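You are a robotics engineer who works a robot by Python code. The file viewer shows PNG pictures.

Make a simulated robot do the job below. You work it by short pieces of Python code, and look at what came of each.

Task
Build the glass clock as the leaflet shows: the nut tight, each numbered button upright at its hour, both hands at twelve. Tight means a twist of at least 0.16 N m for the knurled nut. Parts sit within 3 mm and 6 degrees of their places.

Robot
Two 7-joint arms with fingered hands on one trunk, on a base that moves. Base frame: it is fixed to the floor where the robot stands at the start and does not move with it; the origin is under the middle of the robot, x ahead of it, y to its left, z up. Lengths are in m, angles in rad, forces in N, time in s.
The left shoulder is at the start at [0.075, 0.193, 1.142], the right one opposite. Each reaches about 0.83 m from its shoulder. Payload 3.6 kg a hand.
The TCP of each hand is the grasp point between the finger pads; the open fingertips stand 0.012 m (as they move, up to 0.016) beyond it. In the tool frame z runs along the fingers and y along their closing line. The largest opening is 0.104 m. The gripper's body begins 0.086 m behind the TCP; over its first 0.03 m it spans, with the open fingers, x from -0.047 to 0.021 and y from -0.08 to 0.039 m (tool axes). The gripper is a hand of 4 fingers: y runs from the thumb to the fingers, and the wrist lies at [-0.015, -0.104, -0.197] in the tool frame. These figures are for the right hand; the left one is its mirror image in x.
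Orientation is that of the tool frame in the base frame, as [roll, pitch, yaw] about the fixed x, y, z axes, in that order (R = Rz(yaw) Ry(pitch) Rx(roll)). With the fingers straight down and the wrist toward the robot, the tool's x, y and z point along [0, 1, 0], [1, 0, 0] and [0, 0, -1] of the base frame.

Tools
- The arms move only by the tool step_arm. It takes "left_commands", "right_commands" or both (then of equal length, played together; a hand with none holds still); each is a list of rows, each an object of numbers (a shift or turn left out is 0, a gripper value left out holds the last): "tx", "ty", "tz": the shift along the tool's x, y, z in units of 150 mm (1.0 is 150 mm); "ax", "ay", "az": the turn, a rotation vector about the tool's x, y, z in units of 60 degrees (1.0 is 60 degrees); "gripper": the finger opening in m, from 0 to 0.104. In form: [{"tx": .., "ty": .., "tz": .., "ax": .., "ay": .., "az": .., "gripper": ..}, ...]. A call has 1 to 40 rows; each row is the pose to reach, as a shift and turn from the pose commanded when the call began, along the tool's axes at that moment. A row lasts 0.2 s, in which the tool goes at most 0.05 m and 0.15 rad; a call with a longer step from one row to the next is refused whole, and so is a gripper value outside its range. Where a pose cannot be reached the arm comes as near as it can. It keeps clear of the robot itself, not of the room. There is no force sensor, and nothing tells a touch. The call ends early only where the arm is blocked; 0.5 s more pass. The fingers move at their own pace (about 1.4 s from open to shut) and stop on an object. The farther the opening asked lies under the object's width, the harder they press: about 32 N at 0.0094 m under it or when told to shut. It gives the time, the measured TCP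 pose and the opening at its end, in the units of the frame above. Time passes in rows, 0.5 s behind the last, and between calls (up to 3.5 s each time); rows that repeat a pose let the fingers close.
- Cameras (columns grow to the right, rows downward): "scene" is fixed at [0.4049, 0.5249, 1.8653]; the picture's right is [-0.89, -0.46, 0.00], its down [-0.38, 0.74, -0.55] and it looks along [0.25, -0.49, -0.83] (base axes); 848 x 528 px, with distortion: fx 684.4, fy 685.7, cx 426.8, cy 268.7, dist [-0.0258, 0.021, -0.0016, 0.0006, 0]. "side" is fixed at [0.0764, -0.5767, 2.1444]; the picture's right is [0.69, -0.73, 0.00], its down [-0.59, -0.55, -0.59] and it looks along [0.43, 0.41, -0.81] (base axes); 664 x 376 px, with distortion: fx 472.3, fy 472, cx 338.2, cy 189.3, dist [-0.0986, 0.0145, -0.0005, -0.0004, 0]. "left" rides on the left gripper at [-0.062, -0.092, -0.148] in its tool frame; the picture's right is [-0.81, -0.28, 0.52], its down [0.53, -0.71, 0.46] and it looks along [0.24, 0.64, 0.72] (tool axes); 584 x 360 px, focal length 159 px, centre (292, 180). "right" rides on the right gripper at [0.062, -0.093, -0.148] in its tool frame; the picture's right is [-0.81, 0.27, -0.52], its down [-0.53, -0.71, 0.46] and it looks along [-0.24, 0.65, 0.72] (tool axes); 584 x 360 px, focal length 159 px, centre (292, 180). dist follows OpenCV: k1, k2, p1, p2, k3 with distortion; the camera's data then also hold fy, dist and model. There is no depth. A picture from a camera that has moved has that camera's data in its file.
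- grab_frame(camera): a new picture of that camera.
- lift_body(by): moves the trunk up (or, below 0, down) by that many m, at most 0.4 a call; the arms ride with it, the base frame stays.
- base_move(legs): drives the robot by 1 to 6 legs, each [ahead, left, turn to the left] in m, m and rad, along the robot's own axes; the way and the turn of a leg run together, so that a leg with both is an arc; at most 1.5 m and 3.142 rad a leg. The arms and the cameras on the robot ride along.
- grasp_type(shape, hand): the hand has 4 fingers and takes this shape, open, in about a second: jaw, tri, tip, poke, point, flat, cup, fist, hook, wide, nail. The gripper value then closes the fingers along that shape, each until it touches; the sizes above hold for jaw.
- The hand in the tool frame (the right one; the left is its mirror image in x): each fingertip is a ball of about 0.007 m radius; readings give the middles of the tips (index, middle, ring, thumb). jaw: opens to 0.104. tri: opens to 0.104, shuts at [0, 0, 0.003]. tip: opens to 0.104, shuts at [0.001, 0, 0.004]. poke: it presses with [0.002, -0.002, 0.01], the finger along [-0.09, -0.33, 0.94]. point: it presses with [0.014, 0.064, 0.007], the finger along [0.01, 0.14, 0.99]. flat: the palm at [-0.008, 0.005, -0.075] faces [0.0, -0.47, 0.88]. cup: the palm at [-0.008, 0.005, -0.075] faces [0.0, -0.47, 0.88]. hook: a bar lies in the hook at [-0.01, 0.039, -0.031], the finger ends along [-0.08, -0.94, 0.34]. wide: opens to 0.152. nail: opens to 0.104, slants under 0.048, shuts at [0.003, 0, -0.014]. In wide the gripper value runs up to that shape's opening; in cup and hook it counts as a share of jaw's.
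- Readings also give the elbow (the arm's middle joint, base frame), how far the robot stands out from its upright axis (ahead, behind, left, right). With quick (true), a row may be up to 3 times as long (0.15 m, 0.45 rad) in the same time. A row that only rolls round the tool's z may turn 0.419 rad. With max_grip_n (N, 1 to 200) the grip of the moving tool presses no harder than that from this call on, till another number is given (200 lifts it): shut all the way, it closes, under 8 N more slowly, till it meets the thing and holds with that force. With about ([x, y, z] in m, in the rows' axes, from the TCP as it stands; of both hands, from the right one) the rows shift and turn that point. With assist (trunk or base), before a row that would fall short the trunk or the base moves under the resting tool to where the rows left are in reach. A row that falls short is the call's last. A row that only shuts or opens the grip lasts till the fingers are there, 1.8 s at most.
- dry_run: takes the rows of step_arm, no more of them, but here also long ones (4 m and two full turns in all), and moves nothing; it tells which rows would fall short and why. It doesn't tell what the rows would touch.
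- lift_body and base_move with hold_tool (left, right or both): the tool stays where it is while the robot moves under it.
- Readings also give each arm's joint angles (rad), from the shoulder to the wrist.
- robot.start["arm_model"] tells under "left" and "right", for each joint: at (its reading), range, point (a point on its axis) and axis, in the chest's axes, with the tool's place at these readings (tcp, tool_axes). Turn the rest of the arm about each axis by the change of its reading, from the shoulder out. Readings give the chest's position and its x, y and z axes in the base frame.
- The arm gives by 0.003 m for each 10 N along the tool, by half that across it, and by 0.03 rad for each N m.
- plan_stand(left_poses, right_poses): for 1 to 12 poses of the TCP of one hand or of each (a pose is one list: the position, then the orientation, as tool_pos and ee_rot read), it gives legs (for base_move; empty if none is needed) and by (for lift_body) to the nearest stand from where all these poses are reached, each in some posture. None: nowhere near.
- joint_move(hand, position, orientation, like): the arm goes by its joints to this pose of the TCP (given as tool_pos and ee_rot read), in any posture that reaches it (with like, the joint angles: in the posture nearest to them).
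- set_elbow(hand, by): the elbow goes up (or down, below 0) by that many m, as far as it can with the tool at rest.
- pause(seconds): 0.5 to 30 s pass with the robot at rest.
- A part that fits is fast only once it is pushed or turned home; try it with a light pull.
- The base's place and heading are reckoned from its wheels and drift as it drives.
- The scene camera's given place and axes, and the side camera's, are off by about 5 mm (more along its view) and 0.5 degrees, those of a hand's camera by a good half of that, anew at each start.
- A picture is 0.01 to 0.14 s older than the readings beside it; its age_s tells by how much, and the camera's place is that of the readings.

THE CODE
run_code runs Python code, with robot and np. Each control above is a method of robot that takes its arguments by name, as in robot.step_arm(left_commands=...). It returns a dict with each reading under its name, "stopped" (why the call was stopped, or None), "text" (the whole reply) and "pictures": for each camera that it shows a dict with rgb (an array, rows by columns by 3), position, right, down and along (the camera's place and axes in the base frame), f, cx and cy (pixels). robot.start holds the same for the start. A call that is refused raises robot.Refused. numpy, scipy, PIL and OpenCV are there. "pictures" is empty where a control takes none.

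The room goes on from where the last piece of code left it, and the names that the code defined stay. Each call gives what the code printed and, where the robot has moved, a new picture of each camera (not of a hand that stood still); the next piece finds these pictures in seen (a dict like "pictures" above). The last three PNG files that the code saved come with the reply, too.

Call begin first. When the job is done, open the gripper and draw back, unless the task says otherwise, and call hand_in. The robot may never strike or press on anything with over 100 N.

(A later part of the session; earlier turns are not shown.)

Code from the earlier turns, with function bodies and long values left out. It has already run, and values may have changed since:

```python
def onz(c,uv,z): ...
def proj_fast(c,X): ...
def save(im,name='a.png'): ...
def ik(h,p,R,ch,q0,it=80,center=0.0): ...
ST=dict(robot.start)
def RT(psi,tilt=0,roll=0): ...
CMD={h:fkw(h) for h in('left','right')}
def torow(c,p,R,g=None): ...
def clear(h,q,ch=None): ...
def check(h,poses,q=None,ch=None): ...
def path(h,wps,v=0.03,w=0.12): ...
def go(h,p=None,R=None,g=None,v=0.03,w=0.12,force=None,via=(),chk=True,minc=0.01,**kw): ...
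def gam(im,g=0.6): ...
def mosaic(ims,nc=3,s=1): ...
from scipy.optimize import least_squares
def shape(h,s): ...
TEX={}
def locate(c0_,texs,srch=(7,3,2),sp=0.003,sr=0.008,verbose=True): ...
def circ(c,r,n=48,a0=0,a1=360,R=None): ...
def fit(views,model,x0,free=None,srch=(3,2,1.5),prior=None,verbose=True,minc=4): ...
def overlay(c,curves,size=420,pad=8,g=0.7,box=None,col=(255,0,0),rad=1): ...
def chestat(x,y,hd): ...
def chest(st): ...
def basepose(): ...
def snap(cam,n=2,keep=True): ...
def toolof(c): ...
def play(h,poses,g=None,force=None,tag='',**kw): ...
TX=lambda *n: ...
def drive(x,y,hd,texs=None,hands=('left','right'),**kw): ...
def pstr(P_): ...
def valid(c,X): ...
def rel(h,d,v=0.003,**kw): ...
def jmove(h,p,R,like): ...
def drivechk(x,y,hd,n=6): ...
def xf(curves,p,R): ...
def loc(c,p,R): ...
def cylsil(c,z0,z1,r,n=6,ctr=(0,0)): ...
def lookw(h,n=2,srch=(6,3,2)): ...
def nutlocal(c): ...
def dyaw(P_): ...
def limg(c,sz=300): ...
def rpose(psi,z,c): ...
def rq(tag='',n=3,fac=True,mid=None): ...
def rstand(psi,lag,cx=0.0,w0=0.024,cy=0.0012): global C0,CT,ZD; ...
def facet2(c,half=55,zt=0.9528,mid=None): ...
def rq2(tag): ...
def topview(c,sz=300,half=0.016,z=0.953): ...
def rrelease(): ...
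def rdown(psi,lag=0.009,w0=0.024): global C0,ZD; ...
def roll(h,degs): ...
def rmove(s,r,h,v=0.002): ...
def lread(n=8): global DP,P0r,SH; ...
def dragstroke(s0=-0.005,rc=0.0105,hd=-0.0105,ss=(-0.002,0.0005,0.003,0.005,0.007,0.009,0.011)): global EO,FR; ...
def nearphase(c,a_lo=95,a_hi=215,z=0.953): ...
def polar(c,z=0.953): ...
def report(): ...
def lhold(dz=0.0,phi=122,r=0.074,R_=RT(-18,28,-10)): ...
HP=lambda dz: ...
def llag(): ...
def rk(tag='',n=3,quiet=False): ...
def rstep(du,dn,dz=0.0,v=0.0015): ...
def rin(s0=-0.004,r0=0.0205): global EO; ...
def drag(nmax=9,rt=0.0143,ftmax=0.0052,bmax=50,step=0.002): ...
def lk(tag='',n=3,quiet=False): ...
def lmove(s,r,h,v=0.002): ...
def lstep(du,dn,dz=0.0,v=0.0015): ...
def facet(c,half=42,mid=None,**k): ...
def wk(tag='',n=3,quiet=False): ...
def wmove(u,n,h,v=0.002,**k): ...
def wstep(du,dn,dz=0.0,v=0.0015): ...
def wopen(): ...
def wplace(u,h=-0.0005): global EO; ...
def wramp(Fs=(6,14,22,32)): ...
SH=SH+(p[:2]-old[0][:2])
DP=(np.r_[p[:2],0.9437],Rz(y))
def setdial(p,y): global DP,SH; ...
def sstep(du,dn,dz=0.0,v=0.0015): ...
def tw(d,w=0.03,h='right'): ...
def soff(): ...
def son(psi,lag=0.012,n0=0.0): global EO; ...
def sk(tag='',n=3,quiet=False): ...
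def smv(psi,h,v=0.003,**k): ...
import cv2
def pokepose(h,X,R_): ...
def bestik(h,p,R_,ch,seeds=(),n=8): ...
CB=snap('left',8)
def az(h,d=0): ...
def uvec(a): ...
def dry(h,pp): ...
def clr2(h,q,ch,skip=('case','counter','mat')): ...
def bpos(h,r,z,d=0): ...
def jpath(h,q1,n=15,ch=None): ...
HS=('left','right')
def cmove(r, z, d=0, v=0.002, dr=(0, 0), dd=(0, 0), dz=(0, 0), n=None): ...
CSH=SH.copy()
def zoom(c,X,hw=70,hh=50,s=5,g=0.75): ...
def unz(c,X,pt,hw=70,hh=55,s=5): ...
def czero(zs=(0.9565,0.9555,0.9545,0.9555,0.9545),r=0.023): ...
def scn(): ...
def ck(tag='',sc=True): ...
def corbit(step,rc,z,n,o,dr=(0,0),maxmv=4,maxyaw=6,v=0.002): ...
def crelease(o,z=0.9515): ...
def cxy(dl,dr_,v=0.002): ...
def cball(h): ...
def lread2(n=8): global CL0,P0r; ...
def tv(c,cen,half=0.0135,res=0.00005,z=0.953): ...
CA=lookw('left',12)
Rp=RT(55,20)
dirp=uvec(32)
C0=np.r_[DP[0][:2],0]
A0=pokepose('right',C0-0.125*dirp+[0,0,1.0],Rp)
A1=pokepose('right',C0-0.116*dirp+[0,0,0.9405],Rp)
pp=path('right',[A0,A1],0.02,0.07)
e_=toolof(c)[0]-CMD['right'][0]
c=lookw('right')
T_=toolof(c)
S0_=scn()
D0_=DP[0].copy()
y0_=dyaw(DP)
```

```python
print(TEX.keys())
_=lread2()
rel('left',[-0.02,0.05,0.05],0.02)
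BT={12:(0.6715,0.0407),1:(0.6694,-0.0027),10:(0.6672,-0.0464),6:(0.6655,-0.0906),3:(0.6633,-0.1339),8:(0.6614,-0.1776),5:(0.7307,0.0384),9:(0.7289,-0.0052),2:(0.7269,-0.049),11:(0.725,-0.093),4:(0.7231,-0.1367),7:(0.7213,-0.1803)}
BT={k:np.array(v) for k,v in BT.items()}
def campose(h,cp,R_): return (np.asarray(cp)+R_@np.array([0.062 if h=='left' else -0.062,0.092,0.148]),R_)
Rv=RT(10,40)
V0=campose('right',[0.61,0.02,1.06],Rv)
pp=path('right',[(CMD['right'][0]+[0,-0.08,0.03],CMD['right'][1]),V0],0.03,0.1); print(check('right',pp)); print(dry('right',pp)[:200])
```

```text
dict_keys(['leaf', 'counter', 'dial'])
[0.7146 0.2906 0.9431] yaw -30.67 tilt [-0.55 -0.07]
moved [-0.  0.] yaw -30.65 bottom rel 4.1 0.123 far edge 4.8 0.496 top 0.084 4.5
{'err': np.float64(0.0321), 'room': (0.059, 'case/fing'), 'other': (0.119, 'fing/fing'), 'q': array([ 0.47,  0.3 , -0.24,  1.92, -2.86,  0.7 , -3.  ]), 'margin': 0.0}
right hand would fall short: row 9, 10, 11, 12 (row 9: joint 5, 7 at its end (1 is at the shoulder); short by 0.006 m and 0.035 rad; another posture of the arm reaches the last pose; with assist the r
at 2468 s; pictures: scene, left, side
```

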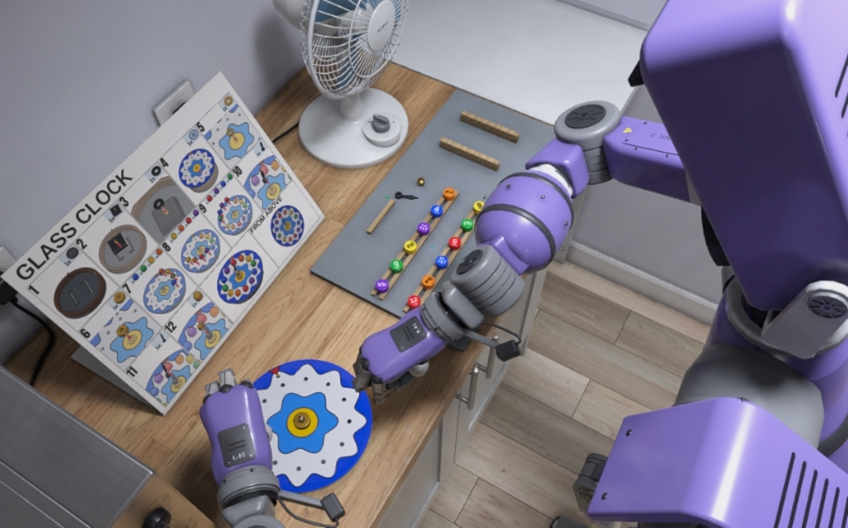

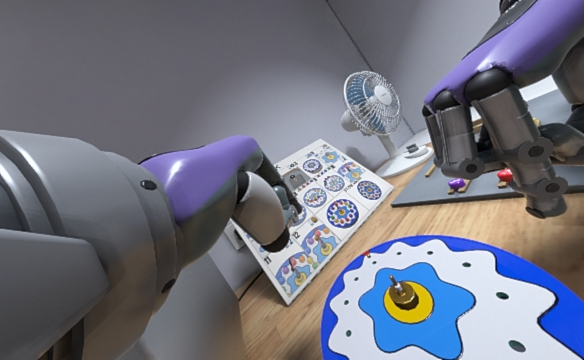

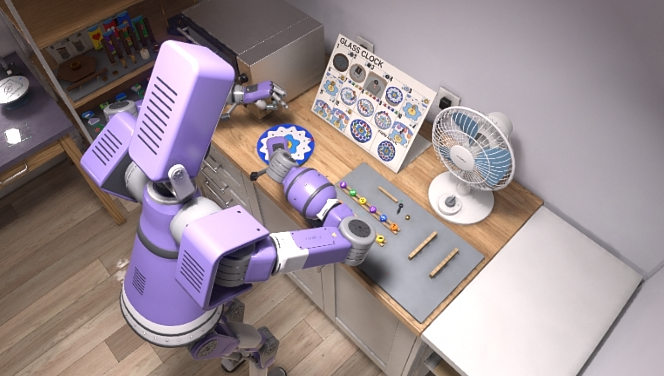

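```python
go('right',np.array([0.62,0.02,1.16]),RT(50,25),v=0.03,w=0.08,via=[(CMD['right'][0]+[0,-0.06,0.06],CMD['right'][1])],chk=False) if 'reach' in dry('right',path('right',[(CMD['right'][0]+[0,-0.06,0.06],CMD['right'][1]),(np.array([0.62,0.02,1.16]),RT(50,25))],0.03,0.08))[:25] else print('no')
print(ST['right_joint angles'])
ch=chest(ST); Tg=(np.array([0.66,-0.02,1.16]),RT(20,25))
for m,q in bestik('right',*Tg,ch,[[1.2,0.5,-1.3,1.9,0.3,-0.7,1.0],[1.2,0.5,-1.3,1.9,1.3,-0.7,0]],n=6):
    jp=jpath('right',q,21); print(round(m,2),np.round(q,2),round(min(j[0][2] for j in jp),3),min(j[1][0] for j in jp),min(j[1][1] for j in jp))
```

```text
[1.66, 1.196, -1.3, 2.402, -1.99, 0.691, -2.621]
0.03 [ 1.24  1.01 -0.84  2.48 -2.48  1.3  -2.18] 1.153 (0.206, 'fan/fing') (0.281, 'fing/fing')
0.03 [-0.57  2.14  0.81  2.48 -2.63  0.88 -1.5 ] 1.152 (0.167, 'fan/fing') (0.283, 'fing/fing')
0.03 [-0.62  2.12  0.88  2.48 -2.61  0.9  -1.55] 1.151 (0.168, 'fan/fing') (0.283, 'fing/fing')
0.03 [ 1.44  1.08 -1.07  2.48  0.66 -1.22  1.07] 1.16 (0.206, 'fan/fing') (0.273, 'fing/fing')
0.03 [ 1.3   1.03 -0.9   2.48  0.66 -1.27  0.99] 1.16 (0.206, 'fan/fing') (0.272, 'fing/fing')
0.03 [ 1.01  0.85 -0.56  2.48  0.64 -1.43  0.78] 1.16 (0.189, 'mat/fore') (0.27, 'fing/fing')
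0.03 [-0.47  2.2   0.7   2.48  0.47 -0.84  1.74] 1.16 (0.203, 'fan/fing') (0.283, 'fing/fing')
0.0 [ 0.74 -0.08  0.02  2.48 -2.86  1.91  3.  ] 1.16 (0.096, 'mat/fore') (0.239, 'fing/fing')
at 2470 s; pictures: scene, right, side
```

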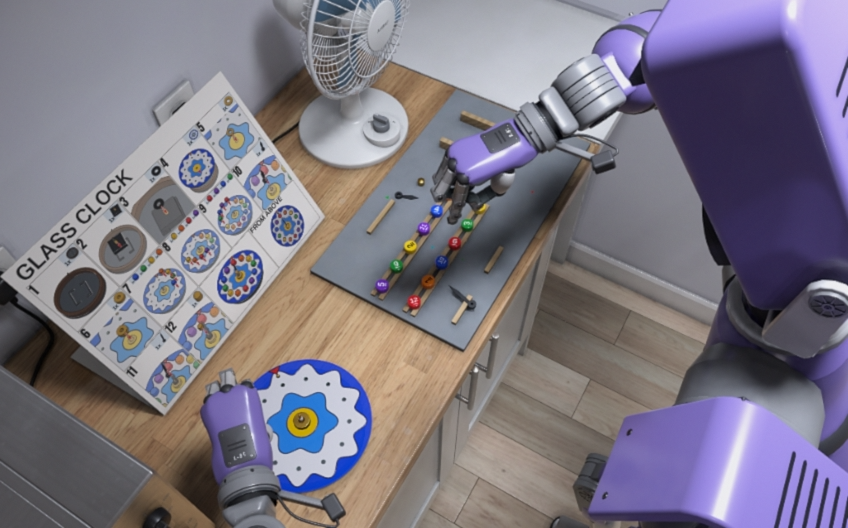

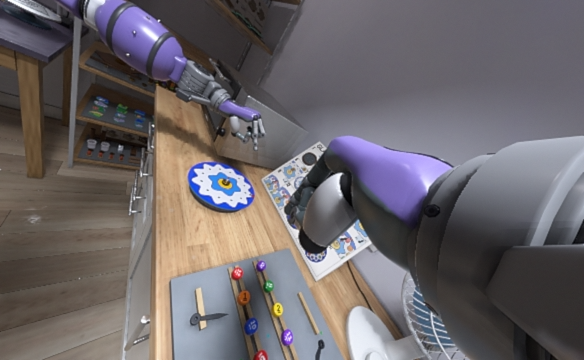

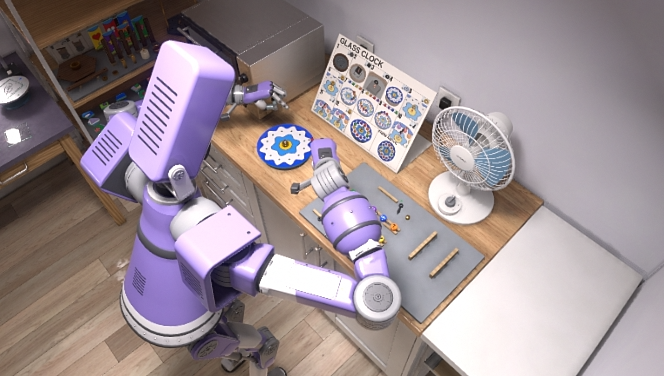

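```python
Tg=(np.array([0.70,0.0,1.13]),RT(30,25)); ch=chest(ST)
q1,e,m=ik('right',*Tg,ch,np.array([1.4,0.9,-1.1,2.3,0.7,-0.95,1.0]),it=100); jp=jpath('right',q1,21)
print(np.round(q1,2),e,m,round(min(j[0][2] for j in jp),3),min(j[1][0] for j in jp),min(j[1][1] for j in jp))
assert e<0.002 and min(j[1][0] for j in jp)[0]>0.1
jmove('right',*Tg,list(q1)); print(ST['right_joint angles'])
shape('right','fist')
Rv=RT(20,40)
for y in (0.03,-0.2):
    V0=campose('right',[0.61,y,1.035],Rv)
    pp=path('right',[V0],0.03,0.1); print(np.round(V0[0],3),check('right',pp)); print(dry('right',pp)[:120])
```

```text
[ 1.41  1.03 -1.14  2.28  0.71 -0.93  0.85] 7.498699119598925e-05 0.2363769103931026 1.13 (0.185, 'fan/fing') (0.268, 'fing/fing')
[1.353, 1.023, -1.075, 2.274, 0.717, -0.941, 0.813]
[0.787 0.028 0.981] {'err': np.float64(0.0), 'room': (0.052, 'mat/palm'), 'other': (0.267, 'fing/fing'), 'q': array([ 0.85,  0.67, -1.  ,  1.83, -0.27, -0.63,  1.17]), 'margin': 0.68}
every row is in reach
right fingertips at the last pose, as now bent (base frame): [[0.749, 0.028, 1.019], [0.753, 0.013
[ 0.787 -0.202  0.981] {'err': np.float64(0.0), 'room': (0.052, 'mat/palm'), 'other': (0.304, 'fing/fing'), 'q': array([ 0.64,  1.09, -0.7 ,  1.65,  0.02, -0.04,  1.08]), 'margin': 0.86}
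every row is in reach
right fingertips at the last pose, as now bent (base frame): [[0.753, -0.202, 1.019], [0.757, -0.2
at 2476 s; pictures: scene, right, side
```

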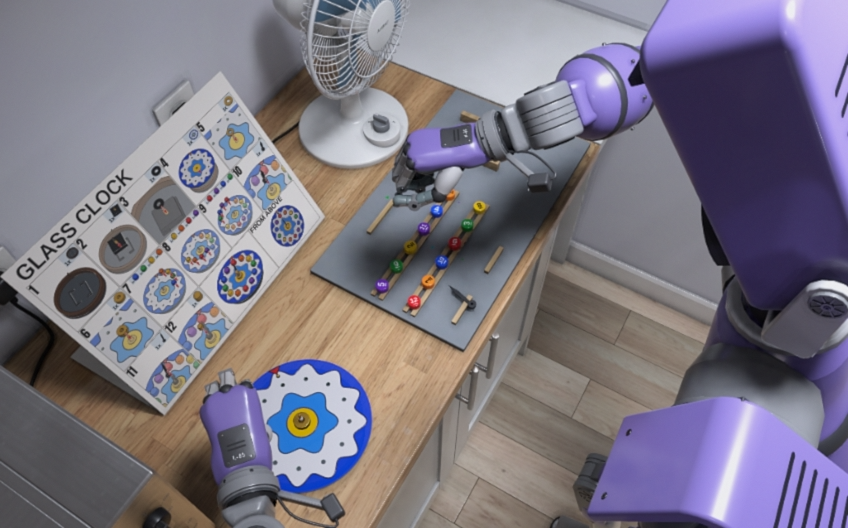

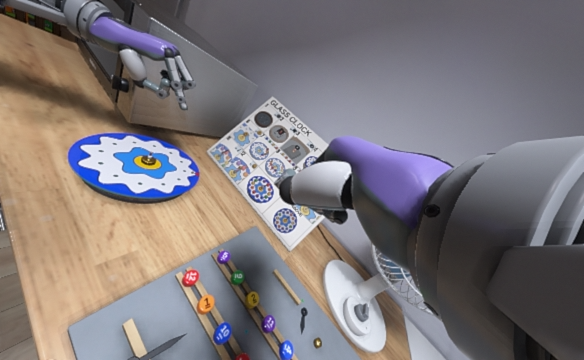

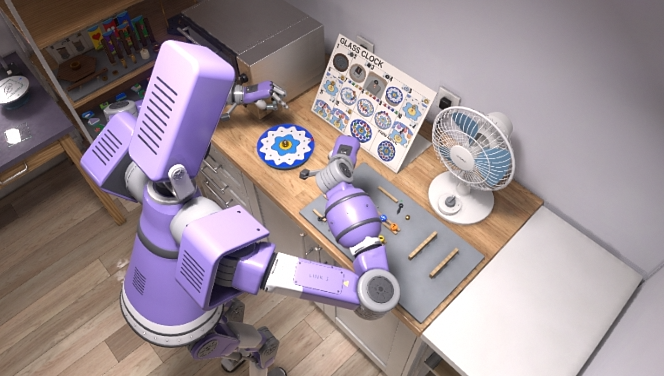

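```python
BV=[]
for x,y in [(0.612,0.0),(0.612,-0.065),(0.612,-0.13),(0.612,-0.195),(0.668,-0.195),(0.668,-0.13),(0.668,-0.065),(0.668,0.0)]:
    V0=campose('right',[x,y,1.025],Rv)
    go('right',*V0,v=0.03,w=0.1,minc=0.02)
    c=snap('right',8)
    try: c=locate(c,TX('leaf','counter'),verbose=False)
    except Exception as e: print('loc',e)
    BV.append(c); print(np.round((toolof(c)[0]-CMD['right'][0])*1e3,1))
save(mosaic([gam(BV[i]['rgb'],0.8) for i in (0,3,4,7)],2),'a.png')
```

```text
[-2.8  0.2  1.7]
[-5.  -0.1  1.9]
[-4.9  0.3  2.6]
[-2.8 -0.6  2.7]
[-3.5  0.2  4.2]
[-2.8  0.7  4.3]
[-3.  -0.9  2.4]
[-2.7 -0.5  2. ]
at 2485 s; pictures: scene, right, side, a.png
```

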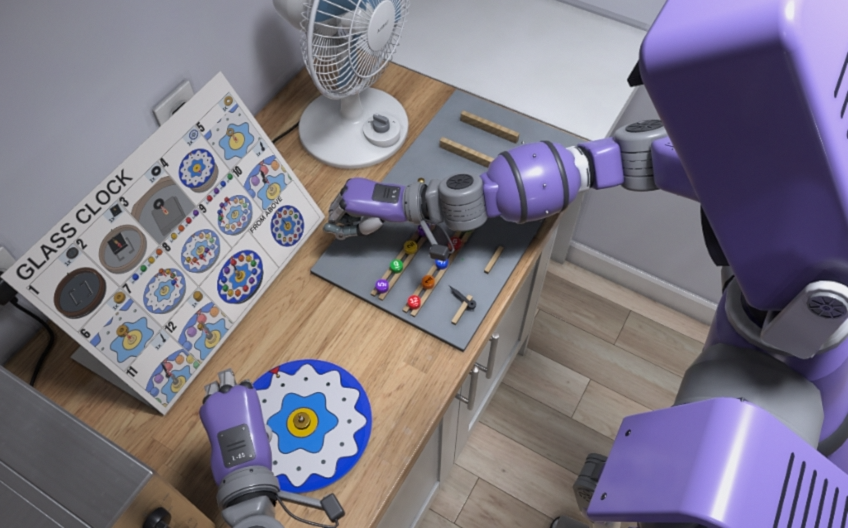

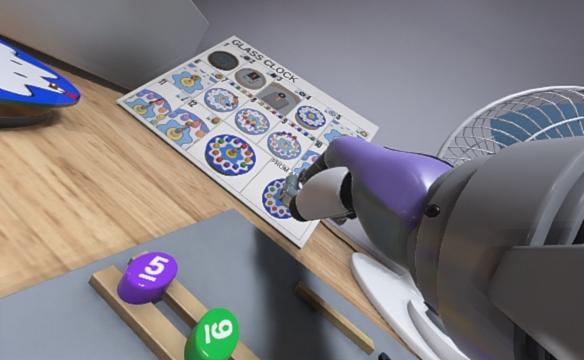

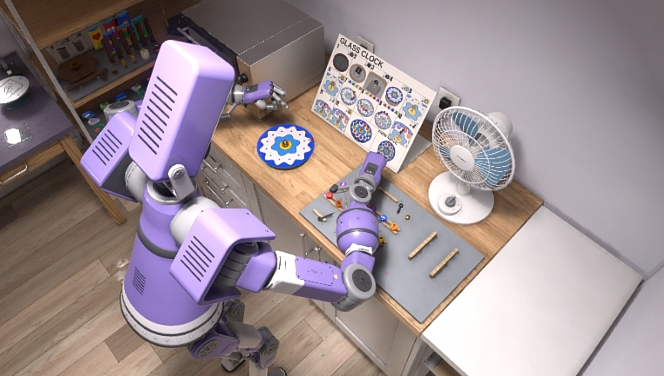

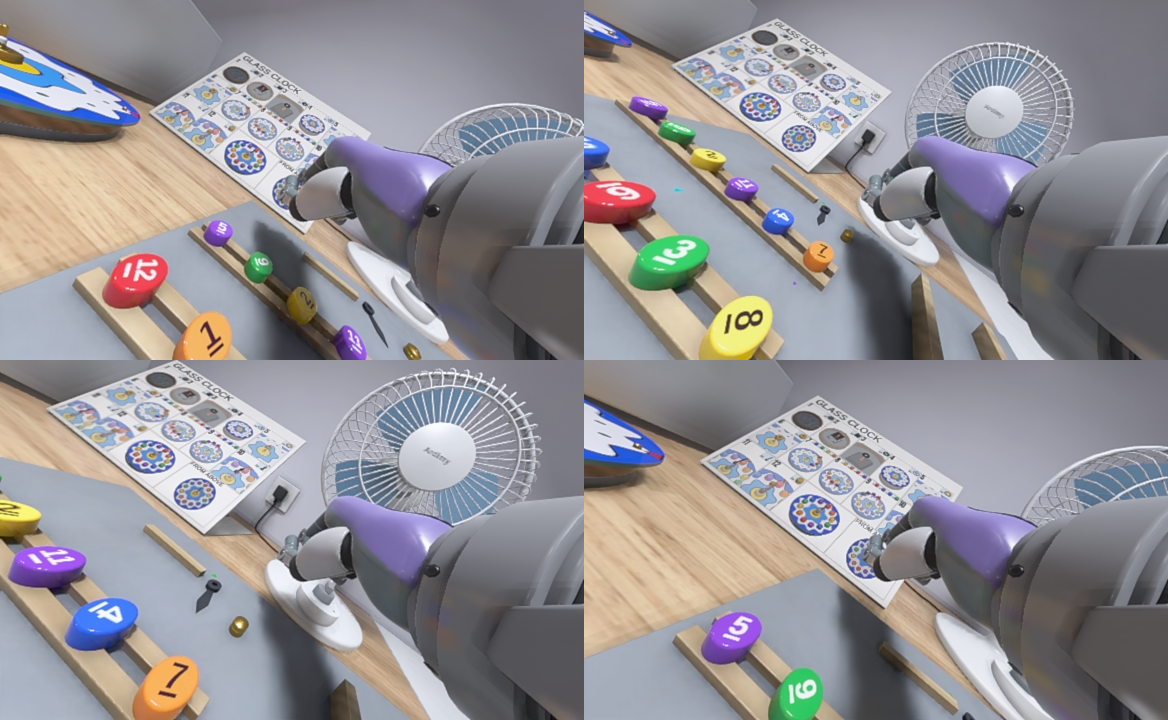

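```python
def rect(c,cen,z,half=0.014,res=0.0001,yaw=0.,R_=None):
    # image up = direction yaw, image right = yaw-90
    n=int(round(2*half/res)); g=(np.arange(n)-n/2+0.5)*res
    up=uvec(yaw); rt_=uvec(yaw-90)
    if R_ is not None: up=R_[:,0]; rt_=-R_[:,1]
    Xg=np.r_[cen[:2],z]-g[:,None,None]*up+g[None,:,None]*rt_
    uv=proj_fast(c,Xg.reshape(-1,3)).reshape(n,n,2).astype(np.float32)
    return cv2.remap(np.float32(c['rgbf'] if 'rgbf' in c else c['rgb']),uv[...,0],uv[...,1],cv2.INTER_CUBIC,borderValue=0)
def score(c,X):
    uv=proj_fast(c,circ(X,0.012)); 
    if uv[:,0].min()<1 or uv[:,0].max()>300 or uv[:,1].max()>358: return 0
    return cv2.contourArea(np.float32(uv))
BB={}; ims=[]
for k in range(1,13):
    X=np.r_[BT[k],0.9397]; s=[score(c,X) for c in BV]; o_=np.argsort(s)[::-1]; BB[k]=[int(i) for i in o_ if s[i]>0]
    ims.append(np.clip(rect(BV[o_[0]],BT[k],0.9397),0,255).astype(np.uint8))
save(mosaic(ims,4),'a.png'); print(BB)
```

```text
{1: [], 2: [], 3: [], 4: [], 5: [], 6: [], 7: [], 8: [], 9: [], 10: [], 11: [], 12: []}
at 2485 s; pictures: a.png
```

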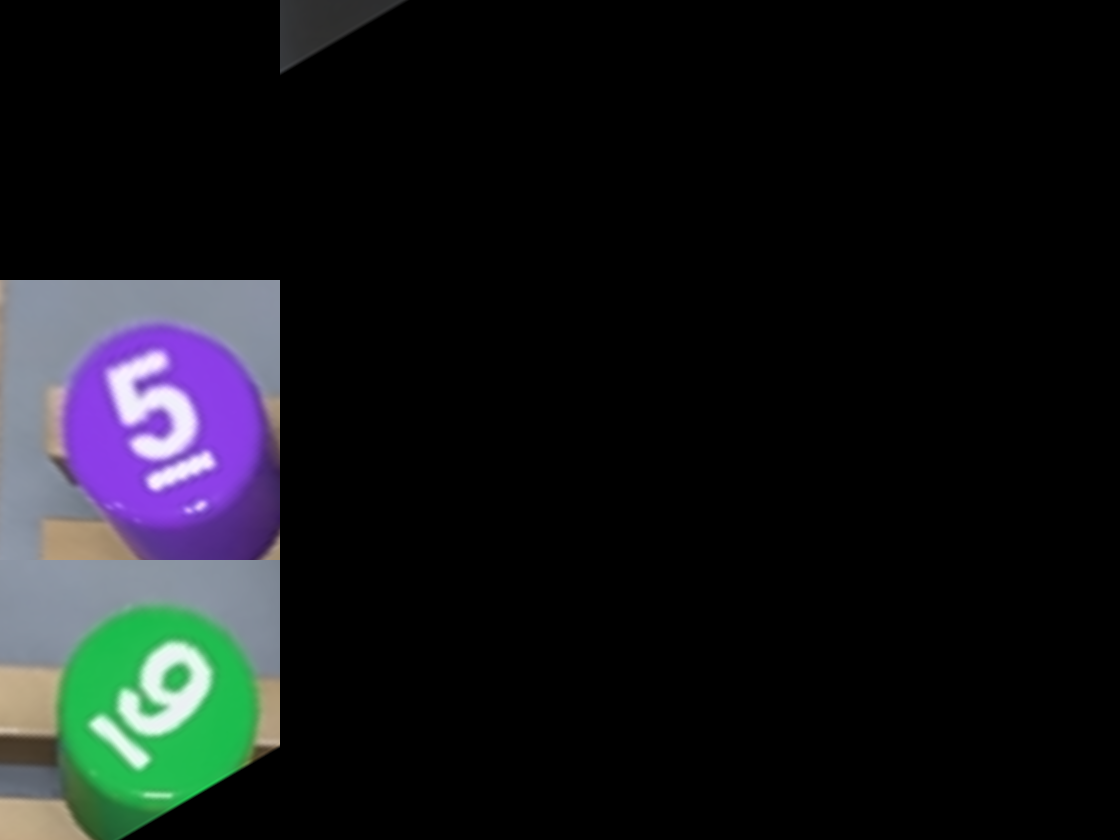

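```python
def ring(X,r,n=36,R_=None):
    a=np.arange(n)*2*np.pi/n; P=np.c_[r*np.cos(a),r*np.sin(a),np.zeros(n)]
    return np.asarray(X)+(P if R_ is None else P@R_.T)
def score(c,X):
    uv=proj_fast(c,ring(X,0.0115))
    if uv[:,0].min()<1 or uv[:,0].max()>300 or uv[:,1].max()>358: return 0
    return cv2.contourArea(np.float32(uv))
BB={}; ims=[]
for k in range(1,13):
    X=np.r_[BT[k],0.9397]; s=[score(c,X) for c in BV]; o_=np.argsort(s)[::-1]; BB[k]=[int(i) for i in o_ if s[i]>0]
    ims.append(np.clip(rect(BV[o_[0]],BT[k],0.9397),0,255).astype(np.uint8))
save(mosaic(ims,4),'a.png'); print(BB)
```

```text
{1: [1], 2: [6, 5, 1, 2, 3], 3: [3], 4: [4, 2, 3], 5: [7, 6, 0, 1, 2, 3], 6: [2], 7: [4, 3], 8: [3], 9: [6, 0, 1, 2, 3], 10: [1, 2], 11: [5, 4, 1, 2, 3], 12: [0, 1]}
at 2485 s; pictures: a.png
```

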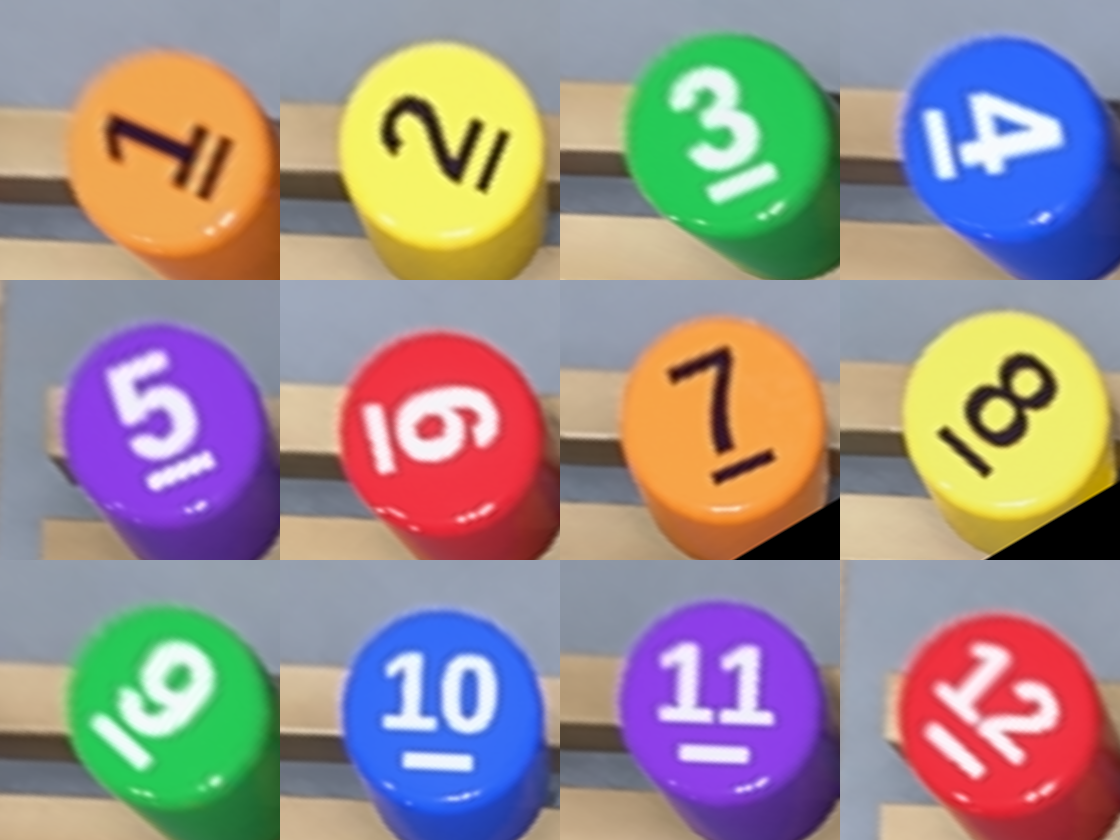

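```python
print(type(circ(np.zeros(3),0.01)),[np.shape(a) for a in circ(np.zeros(3),0.01)])
print(nutlocal(loc(BV[0],np.r_[BT[12],0.9397],np.eye(3))).__len__())
def btnlocal(c,R=0.0105,H=0.0095,b=0.0006):
    # origin at top centre; c in local frame
    p=c['position']; a0=np.degrees(np.arctan2(p[1],p[0]))
    cv=[circ(np.array([0,0,-b*0.5]),R-b*0.3,16,a0+105,a0+255), circ(np.array([0,0,-H+b*0.5]),R-b*0.3,16,a0-75,a0+75)]
    return cv+list(cylsil(c,-H+0.0015,-0.0015,R,5))
def btnm(x,c):
    p=np.array(x[:3]); return xf(btnlocal(loc(c,p,np.eye(3)),x[3],x[4]),p,np.eye(3))
for k in (5,2,11,4,12,10):
    vs=[BV[i] for i in BB[k]]
    r_=fit(vs,btnm,np.r_[BT[k]+[0,-0.002],0.9397,0.0103,0.0095],srch=(4,2,1.2),verbose=False)
    x=r_[0] if isinstance(r_,tuple) else r_
    print(k,np.round(np.array(x)*1e3,1))
    if k==5: ims=[overlay(c,btnm(x,c),size=400,pad=14) for c in vs]
save(mosaic(ims,3),'a.png')
```

```text
<class 'tuple'> [(48, 3), (48, 3)]
2
5 [731.2  36.9 938.6  10.3  11. ]
2 [727.2 -50.7 939.2  10.3  11.5]
11 [725.6 -94.5 938.8  10.4  11.3]
4 [ 723.6 -138.7  939.4   10.4   10.8]
12 [671.3  39.7 938.2  10.3  11.1]
10 [666.8 -48.4 939.1  10.3  11. ]
at 2485 s; pictures: a.png
```

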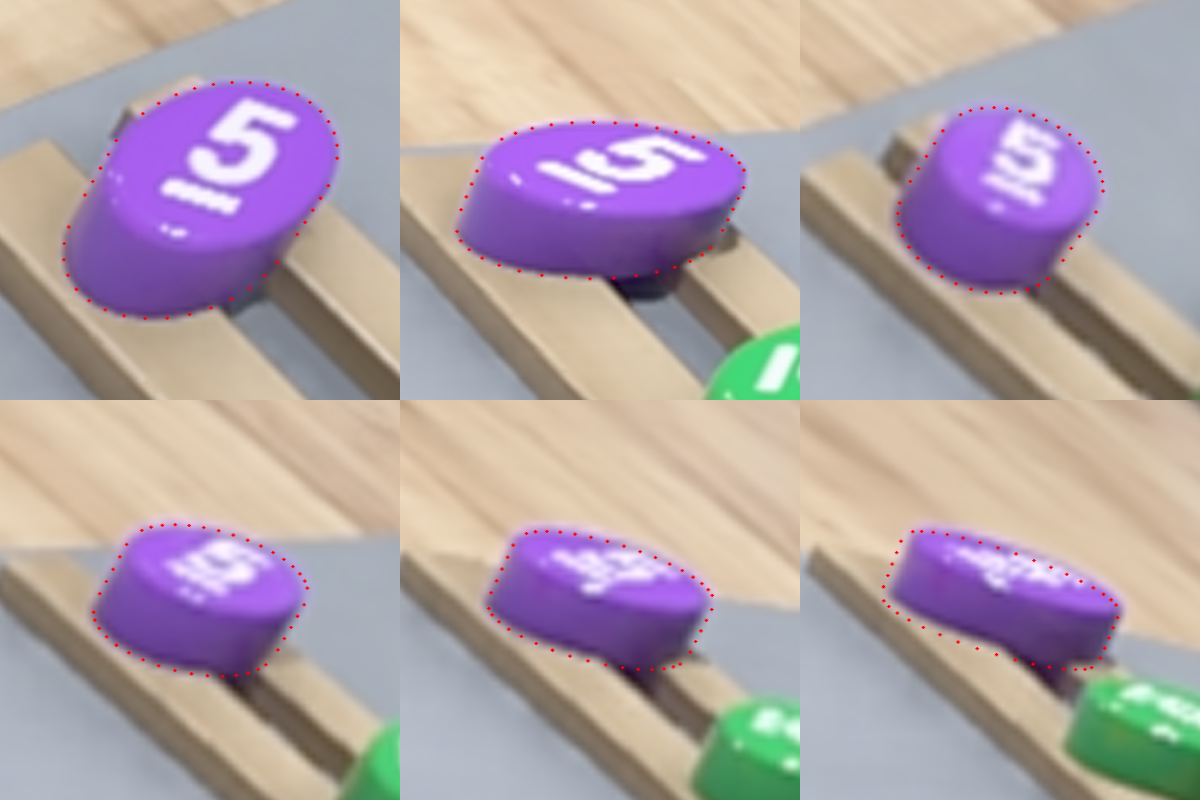

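```python
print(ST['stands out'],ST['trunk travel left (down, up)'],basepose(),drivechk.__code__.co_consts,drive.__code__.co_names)
def hole(k,z=0.9437): return np.r_[DP[0][:2],z]+0.066*uvec(dyaw(DP)-30*k)
def prange(h,p,ch,q0,psi0,tilt=0,minroom=0.015):
    q,e,m=ik(h,p,RT(psi0,tilt),ch,np.array(q0),it=100,center=0.05)
    if e>0.002: return None
    out=[]
    for sg in (-1,1):
        qq=q; ps=psi0
        while abs(ps-psi0)<170:
            q2_,e,m=ik(h,p,RT(ps+sg*6,tilt),ch,qq,it=40,center=0.05)
            if e>0.002 or m<0.04 or q2_[3]<0.45 or clr2(h,q2_,ch)[0]<minroom: break
            qq=q2_; ps+=sg*6
        out.append(ps)
    return out
qR=[1.3,0.6,-1.3,1.7,0.3,-0.6,0.9]; qL=[1.3,0.9,-1.3,1.7,-0.3,0.6,1.3]
for b in ((0.215,0.09,0),(0.27,0.09,0),(0.27,0.17,0)):
    ch=chestat(*b); print(b)
    print(' R holes',[(k,prange('right',hole(k,0.955),ch,qR,30)) for k in (12,3,6,9)])
    print(' R mat',[(k,prange('right',np.r_[BT[k],0.94],ch,qR,30)) for k in (12,5,2,8,7)])
    print(' L holes',[(k,prange('left',hole(k,0.955),ch,qL,-30)) for k in (12,3,6,9)])
    print(' L mat',[(k,prange('left',np.r_[BT[k],0.94],ch,qL,-50)) for k in (12,5,2,8,7)])
```

```text
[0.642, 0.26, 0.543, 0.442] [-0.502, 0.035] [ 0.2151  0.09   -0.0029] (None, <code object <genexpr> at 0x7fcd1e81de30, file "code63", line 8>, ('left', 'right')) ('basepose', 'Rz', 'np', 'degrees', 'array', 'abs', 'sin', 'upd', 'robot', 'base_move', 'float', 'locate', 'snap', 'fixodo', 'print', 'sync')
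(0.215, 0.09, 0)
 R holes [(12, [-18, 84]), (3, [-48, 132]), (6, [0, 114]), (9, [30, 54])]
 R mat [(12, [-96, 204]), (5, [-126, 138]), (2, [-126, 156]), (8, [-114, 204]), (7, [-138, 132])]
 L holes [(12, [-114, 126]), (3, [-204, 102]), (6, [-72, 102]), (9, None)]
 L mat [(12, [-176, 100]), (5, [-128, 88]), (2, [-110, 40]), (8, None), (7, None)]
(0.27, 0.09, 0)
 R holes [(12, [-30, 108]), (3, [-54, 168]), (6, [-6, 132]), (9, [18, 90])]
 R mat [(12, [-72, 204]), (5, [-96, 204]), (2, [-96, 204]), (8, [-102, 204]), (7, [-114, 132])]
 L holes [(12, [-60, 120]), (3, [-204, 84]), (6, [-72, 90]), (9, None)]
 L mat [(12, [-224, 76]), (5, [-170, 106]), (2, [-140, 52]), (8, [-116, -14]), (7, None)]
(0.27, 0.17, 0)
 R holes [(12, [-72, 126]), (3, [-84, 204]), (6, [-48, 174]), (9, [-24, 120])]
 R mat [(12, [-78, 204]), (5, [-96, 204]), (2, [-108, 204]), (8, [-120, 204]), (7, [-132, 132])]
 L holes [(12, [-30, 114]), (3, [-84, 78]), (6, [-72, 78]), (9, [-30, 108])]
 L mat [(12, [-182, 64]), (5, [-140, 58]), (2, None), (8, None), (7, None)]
at 2485 s; pictures: none, as the robot has not moved
```

```python
def goto(h,p,R_,via=(),v=0.03,w=0.1,minc=0.008,skip=('case',),mino=0.0,**kw):
    pp=path(h,list(via)+[(np.array(p,float),R_)],v,w)
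    ch=chest(ST); q=np.array(ST[h+'_joint angles']); worst=(9,''); wo=(9,'')
    for P__ in pp:
        q,e,m=ik(h,*P__,ch,q,it=25,center=0.05)
        if e<0.004:
            worst=min(worst,clr2(h,q,ch,skip)); wo=min(wo,clear(h,q,ch)[1])
    if worst[0]<minc or wo[0]<mino: raise RuntimeError('clearance %s %s'%(worst,wo))
    for i in range(0,len(pp),40):
        t=robot.dry_run(**{h+'_commands':[torow(CMD[h],a,b) for a,b in pp[i:i+40]]})['text']
        if 'every row is in reach' not in t: raise RuntimeError(t[:400])
        play(h,pp[i:i+40],**kw)
goto('right',[0.70,0.0,1.10],RT(30,20),via=[(CMD['right'][0]+[0,0,0.06],CMD['right'][1])])
shape('left','fist')
goto('left',[0.68,0.27,1.12],RT(-40,40))
print(drivechk(0.262,0.168,0))
```

```text
(0.035, 'oven/hand')
at 2490 s; pictures: scene, right, left, side
```

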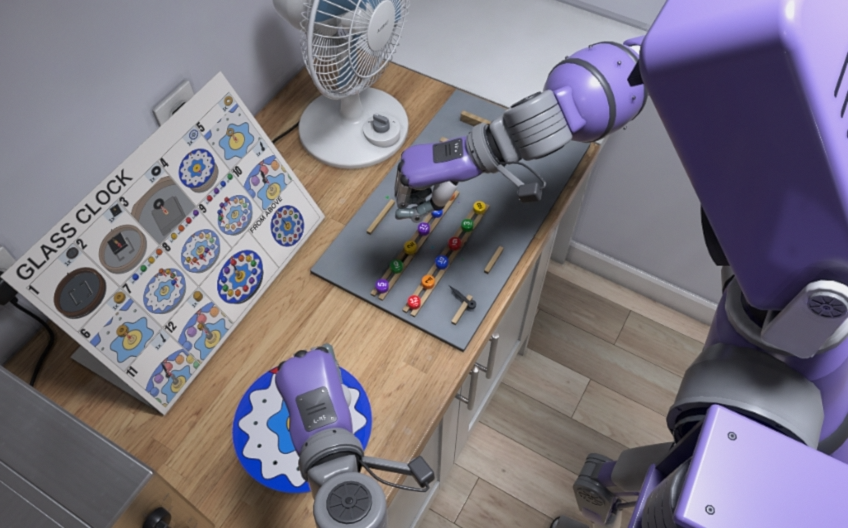

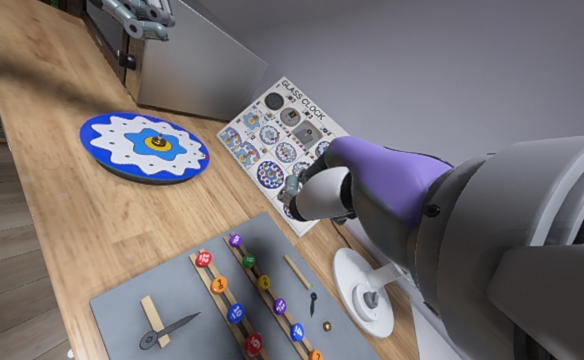

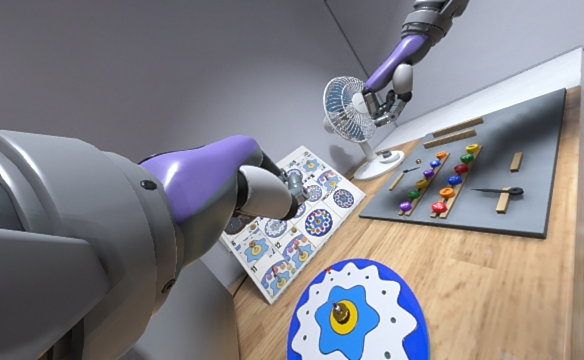

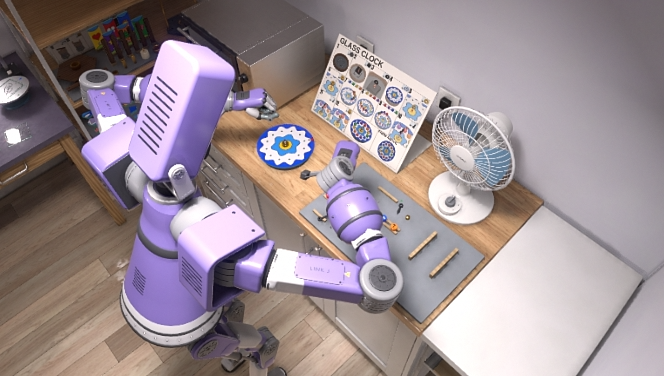

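```python
goto('left',[0.68,0.24,1.12],RT(-30,40))
print(drivechk(0.262,0.168,0))
drive(0.262,0.168,0,texs=TX('leaf'))
print(basepose(),ST['stopped'],ST['chest position'])
for h in HS:
    c=lookw(h,3); print(h,np.round((toolof(c)[0]-CMD[h][0])*1e3,1),np.round(CMD[h][0],3),ST[h+'_joint angles'])
```

```text
(0.079, 'oven/hand')
odo fix [[2.6, 1.3, -1.2], [0.3, 0.3, 0.8]] [-0.32  0.05]
base [ 0.2643  0.17   -0.0002]
[ 0.2643  0.17   -0.0002] None [0.2733, 0.1693, 1.2848]
left [-0.3 -0.6 -0.4] [0.727 0.319 1.119] [1.93, 1.342, -1.997, 2.374, -0.201, -0.518, 1.672]
right [-1.6 -0.1  1.9] [0.747 0.08  1.1  ] [1.52, 1.018, -1.319, 2.232, 0.724, -0.916, 0.887]
at 2493 s; pictures: scene, right, left, side
```

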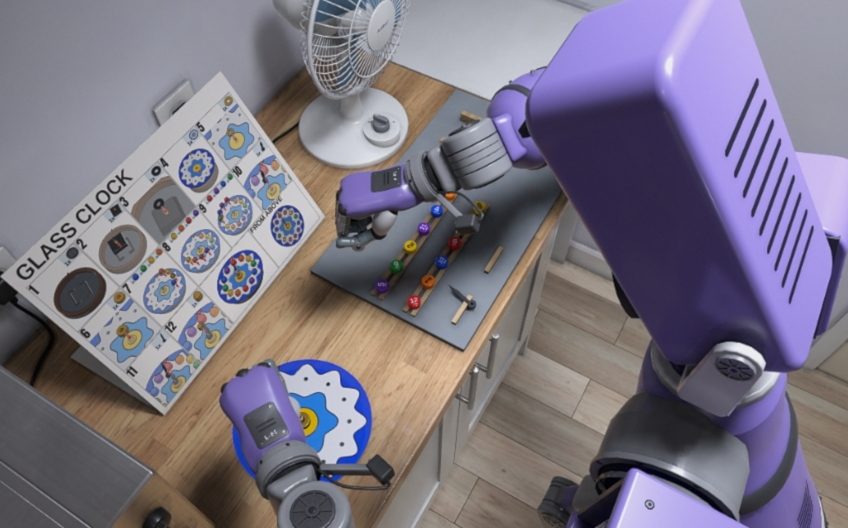

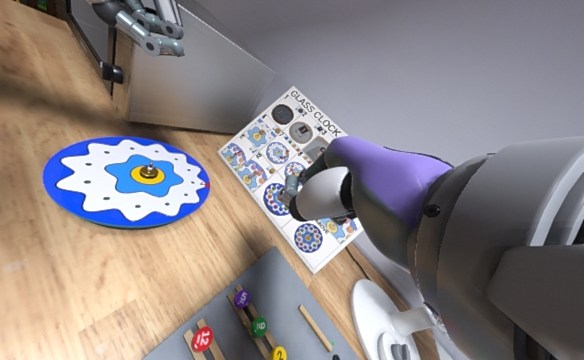

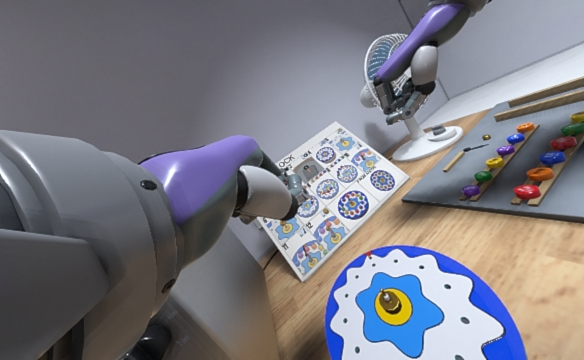

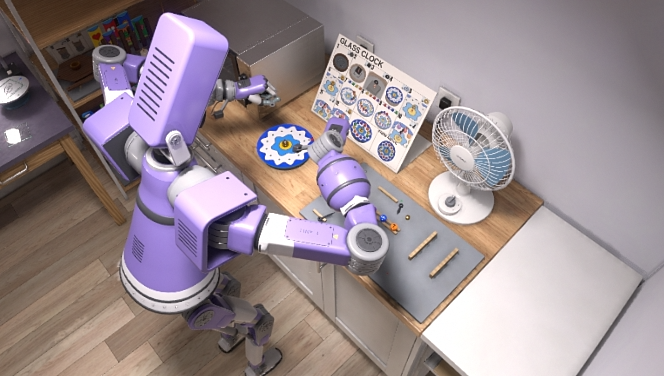

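```python
cs_=snap('side',1); print('rack foot',onz(cs_,(125,195),0.0),'table',onz(cs_,(118,222),0.0),'elbow',ST['left_elbow'])
RB,HB,ZB=0.0103,0.011,0.939
def bcurves(c,p,R_=np.eye(3)): return xf(btnlocal(loc(c,np.array(p),R_),RB,HB),np.array(p),R_)
BP={k:np.r_[BT[k]+[0.0003,-0.0017],ZB] for k in BT}
def seenb(c,k,umax=300):
    uv=proj_fast(c,ring(BP[k]-[0,0,0.005],0.012)); return uv[:,0].min()>1 and uv[:,0].max()<583 and uv[:,1].max()<358 and uv[:,1].min()>1 and np.all(valid(c,ring(BP[k],0.012,8)))
def shiftc(c,d):
    c=dict(c); c['position']=c['position']+d; return c
def fitshift(c,ks,srch=(4,2,1.2),prior=(0.002,0.002,0.002)):
    r_=fit([c],lambda x,cc:sum([bcurves(cc,BP[k]+x) for k in ks],[]),np.zeros(3),srch=srch,prior=np.array(prior),verbose=False)
    return np.array(r_[0] if isinstance(r_,tuple) else r_)
BV2=list(BV)
for it in range(2):
    for i,c in enumerate(BV2):
        ks=[k for k in BP if seenb(c,k)]; d=fitshift(c,ks); BV2[i]=shiftc(c,-d)
        if it==0: print(i,ks,np.round(d*1e3,1))
    for k in BP:
        vs=[c for c in BV2 if seenb(c,k)]
        r_=fit(vs,lambda x,cc:bcurves(cc,np.r_[x,ZB]),BP[k][:2].copy(),srch=(3,1.5),verbose=False); BP[k][:2]=r_[0] if isinstance(r_,tuple) else r_
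print({k:np.round(v[:2]*1e3,1).tolist() for k,v in BP.items()})
def ink(im):
    n=im.shape[0]; g=np.arange(n)-n/2+0.5; rr=np.hypot(*np.meshgrid(g,g))*0.028/n
    base=np.median(im[(rr>0.0075)&(rr<0.009)],0); d=im-base
    inside=rr<0.0088; big=d[inside][np.argsort(np.linalg.norm(d[inside],axis=1))[-int(0.08*inside.sum()):]].mean(0)
    return np.clip(d@big/(big@big),-0.2,1.2)*inside
BY0={1:65,2:68,3:28,4:-79,5:22,6:-78,7:24,8:-48,9:-47,10:-2,11:-2,12:-44}
from scipy.ndimage import gaussian_filter
from scipy.special import erf
def ufit(ik_):
    n=ik_.shape[0]; g=(np.arange(n)-n/2+0.5)*28/n; U,V=np.meshgrid(g,g)
    m=(V>4.7)&(V<8.4)&(abs(U)<5)&(np.hypot(U,V)<8.7)
    def mod(x):
        a=np.radians(x[2]); u=(U[m]-x[0])*np.cos(a)-(V[m]-x[1])*np.sin(a); v=(U[m]-x[0])*np.sin(a)+(V[m]-x[1])*np.cos(a)
        f=lambda t,w:0.5*(erf((t+w)/x[5])-erf((t-w)/x[5]))
        return x[6]*f(u,x[3])*f(v,x[4])
    r_=least_squares(lambda x:mod(x)-ik_[m],[0,6.2,0,3.4,0.8,0.4,1],loss='soft_l1',f_scale=0.2); return r_.x
BY={}; TPL={}; ims=[]
for k in range(1,13):
    c=BV2[BB[k][0]]; y=float(BY0[k])
    for it in range(2):
        x=ufit(ink(rect(c,BP[k],ZB,yaw=y))); a1=x[2]; a2=np.degrees(np.arctan2(x[0],x[1])); y+=(a1+a2)/2 if it else a1
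    BY[k]=y; im=rect(c,BP[k],ZB,yaw=y); TPL[k]=ink(im); ims.append(np.clip(im,0,255).astype(np.uint8))
    print(k,round(y,1),'axis-vs-centre',round(a1-a2,1),np.round(x,2))
for im in ims: im[:,140]=0; im[202,:]=0
save(mosaic(ims,4),'a.png')
```

```text
rack foot [[0.3335 1.3605 0.    ]] table [[0.2082 1.2286 0.    ]] elbow [0.377, 0.6606, 1.2775]
0 [12, 5, 9, 2] [-1.3  0.2  0.4]
1 [12, 1, 10, 5, 9, 2, 11, 4] [-0.8 -0.2 -0. ]
2 [10, 6, 5, 9, 2, 11, 4, 7] [-0.8 -0.2  0.2]
3 [3, 5, 9, 2, 11, 4, 7] [ 0.3 -0.5  0.7]
4 [11, 4] [ 0.1 -0.4  0.7]
5 [2, 11] [-0.3 -0.3  0.7]
6 [5, 9, 2] [-0.2 -0.3  0. ]
7 [5] [-0.2 -0.2  0.2]
Traceback (most recent call last):
  File "code313", line 19, in <module>
    r_=fit(vs,lambda x,cc:bcurves(cc,np.r_[x,ZB]),BP[k][:2].copy(),srch=(3,1.5),verbose=False); BP[k][:2]=r_[0] if isinstance(r_,tuple) else r_
  File "code31", line 35, in fit
    e=f(x);J=np.stack([(f(x+np.eye(len(x))[k]*1e-5)-e)/1e-5 for k in free],1)
  File "code31", line 33, in f
    return np.concatenate([(((proj_fast(c,cu[0])-d[0])*d[1]).sum(1))[d[2]] for c,dd in zip(views,Dd) for cu,d in zip(model(x,c),dd)])
           ~~~~~~~~~~~~~~^^^^^^^^^^^^^^^^^^^^^^^^^^^^^^^^^^^^^^^^^^^^^^^^^^^^^^^^^^^^^^^^^^^^^^^^^^^^^^^^^^^^^^^^^^^^^^^^^^^^^^^^^^^^
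ValueError: need at least one array to concatenate
at 2493 s; pictures: none, as the robot has not moved
```

```python
for it in range(2):
    for k in BP:
        vs=[c for c in BV2 if seenb(c,k)] or [BV2[i] for i in BB[k]]
        r_=fit(vs,lambda x,cc:bcurves(cc,np.r_[x,ZB]),BP[k][:2].copy(),srch=(3,1.5),verbose=False); BP[k][:2]=r_[0] if isinstance(r_,tuple) else r_
    for i,c in enumerate(BV2):
        ks=[k for k in BP if seenb(c,k)]; d=fitshift(c,ks); BV2[i]=shiftc(c,-d)
print({k:np.round(v[:2]*1e3,1).tolist() for k,v in BP.items()})
def ink(im):
    n=im.shape[0]; g=np.arange(n)-n/2+0.5; rr=np.hypot(*np.meshgrid(g,g))*0.028/n
    base=np.median(im[(rr>0.0075)&(rr<0.009)],0); d=im-base
    inside=rr<0.0088; big=d[inside][np.argsort(np.linalg.norm(d[inside],axis=1))[-int(0.08*inside.sum()):]].mean(0)
    return np.clip(d@big/(big@big),-0.2,1.2)*inside
BY0={1:65,2:68,3:28,4:-79,5:22,6:-78,7:24,8:-48,9:-47,10:-2,11:-2,12:-44}
from scipy.ndimage import gaussian_filter
from scipy.special import erf
def ufit(ik_):
    n=ik_.shape[0]; g=(np.arange(n)-n/2+0.5)*28/n; U,V=np.meshgrid(g,g)
    m=(V>4.7)&(V<8.4)&(abs(U)<5)&(np.hypot(U,V)<8.7)
    def mod(x):
        a=np.radians(x[2]); u=(U[m]-x[0])*np.cos(a)-(V[m]-x[1])*np.sin(a); v=(U[m]-x[0])*np.sin(a)+(V[m]-x[1])*np.cos(a)
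        f=lambda t,w:0.5*(erf((t+w)/x[5])-erf((t-w)/x[5]))
        return x[6]*f(u,x[3])*f(v,x[4])
    r_=least_squares(lambda x:mod(x)-ik_[m],[0,6.2,0,3.4,0.8,0.4,1],loss='soft_l1',f_scale=0.2); return r_.x
BY={}; TPL={}; ims=[]
for k in range(1,13):
    c=BV2[BB[k][0]]; y=float(BY0[k])
    for it in range(3):
        x=ufit(ink(rect(c,BP[k],ZB,yaw=y))); a1=x[2]; a2=np.degrees(np.arctan2(x[0],x[1])); y+=a1
    BY[k]=y; im=rect(c,BP[k],ZB,yaw=y); TPL[k]=ink(im); ims.append(np.clip(im,0,255).astype(np.uint8))
    print(k,round(y,1),'centre dir',round(a2,1),np.round(x,2))
for im in ims: im[:,140]=0; im[202,:]=0
save(mosaic(ims,4),'a.png')
```

```text
{12: [671.6, 39.0], 1: [669.6, -4.5], 10: [667.6, -48.2], 6: [665.4, -92.0], 3: [663.7, -135.9], 8: [661.9, -179.4], 5: [731.2, 36.7], 9: [729.1, -7.0], 2: [727.2, -50.6], 11: [725.3, -94.5], 4: [723.3, -138.3], 7: [721.5, -182.0]}
1 67.4 centre dir 2.9 [0.27 5.36 0.   3.29 0.63 0.42 0.93]
2 67.6 centre dir 3.6 [ 0.35  5.59 -0.    3.22  0.52  0.35  1.07]
3 22.1 centre dir -1.8 [-0.16  5.24  0.01  3.49  0.95  0.47  1.01]
4 -77.0 centre dir -5.5 [-0.59  6.15  0.    3.46  0.91  0.47  1.  ]
5 22.2 centre dir -0.1 [-0.01  5.26 -0.    3.46  0.79  0.35  1.01]
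6 -76.7 centre dir -6.4 [-0.67  5.97 -0.    3.48  0.89  0.45  1.  ]
7 22.5 centre dir 0.8 [ 0.08  5.48 -0.    3.25  0.58  0.3   1.06]
8 -42.4 centre dir -1.1 [-0.11  5.52 -0.    3.27  0.57  0.3   1.02]
9 -42.2 centre dir -7.2 [-0.72  5.73  0.01  3.52  0.9   0.49  1.02]
10 -2.9 centre dir -1.1 [-0.1   5.31  0.    3.49  0.8   0.31  1.  ]
11 -2.4 centre dir -7.1 [-0.34  2.72 -0.    3.44  3.45  0.26  0.98]
12 -41.8 centre dir -5.8 [-0.57  5.69  0.    3.54  0.84  0.45  1.04]
at 2493 s; pictures: a.png
```

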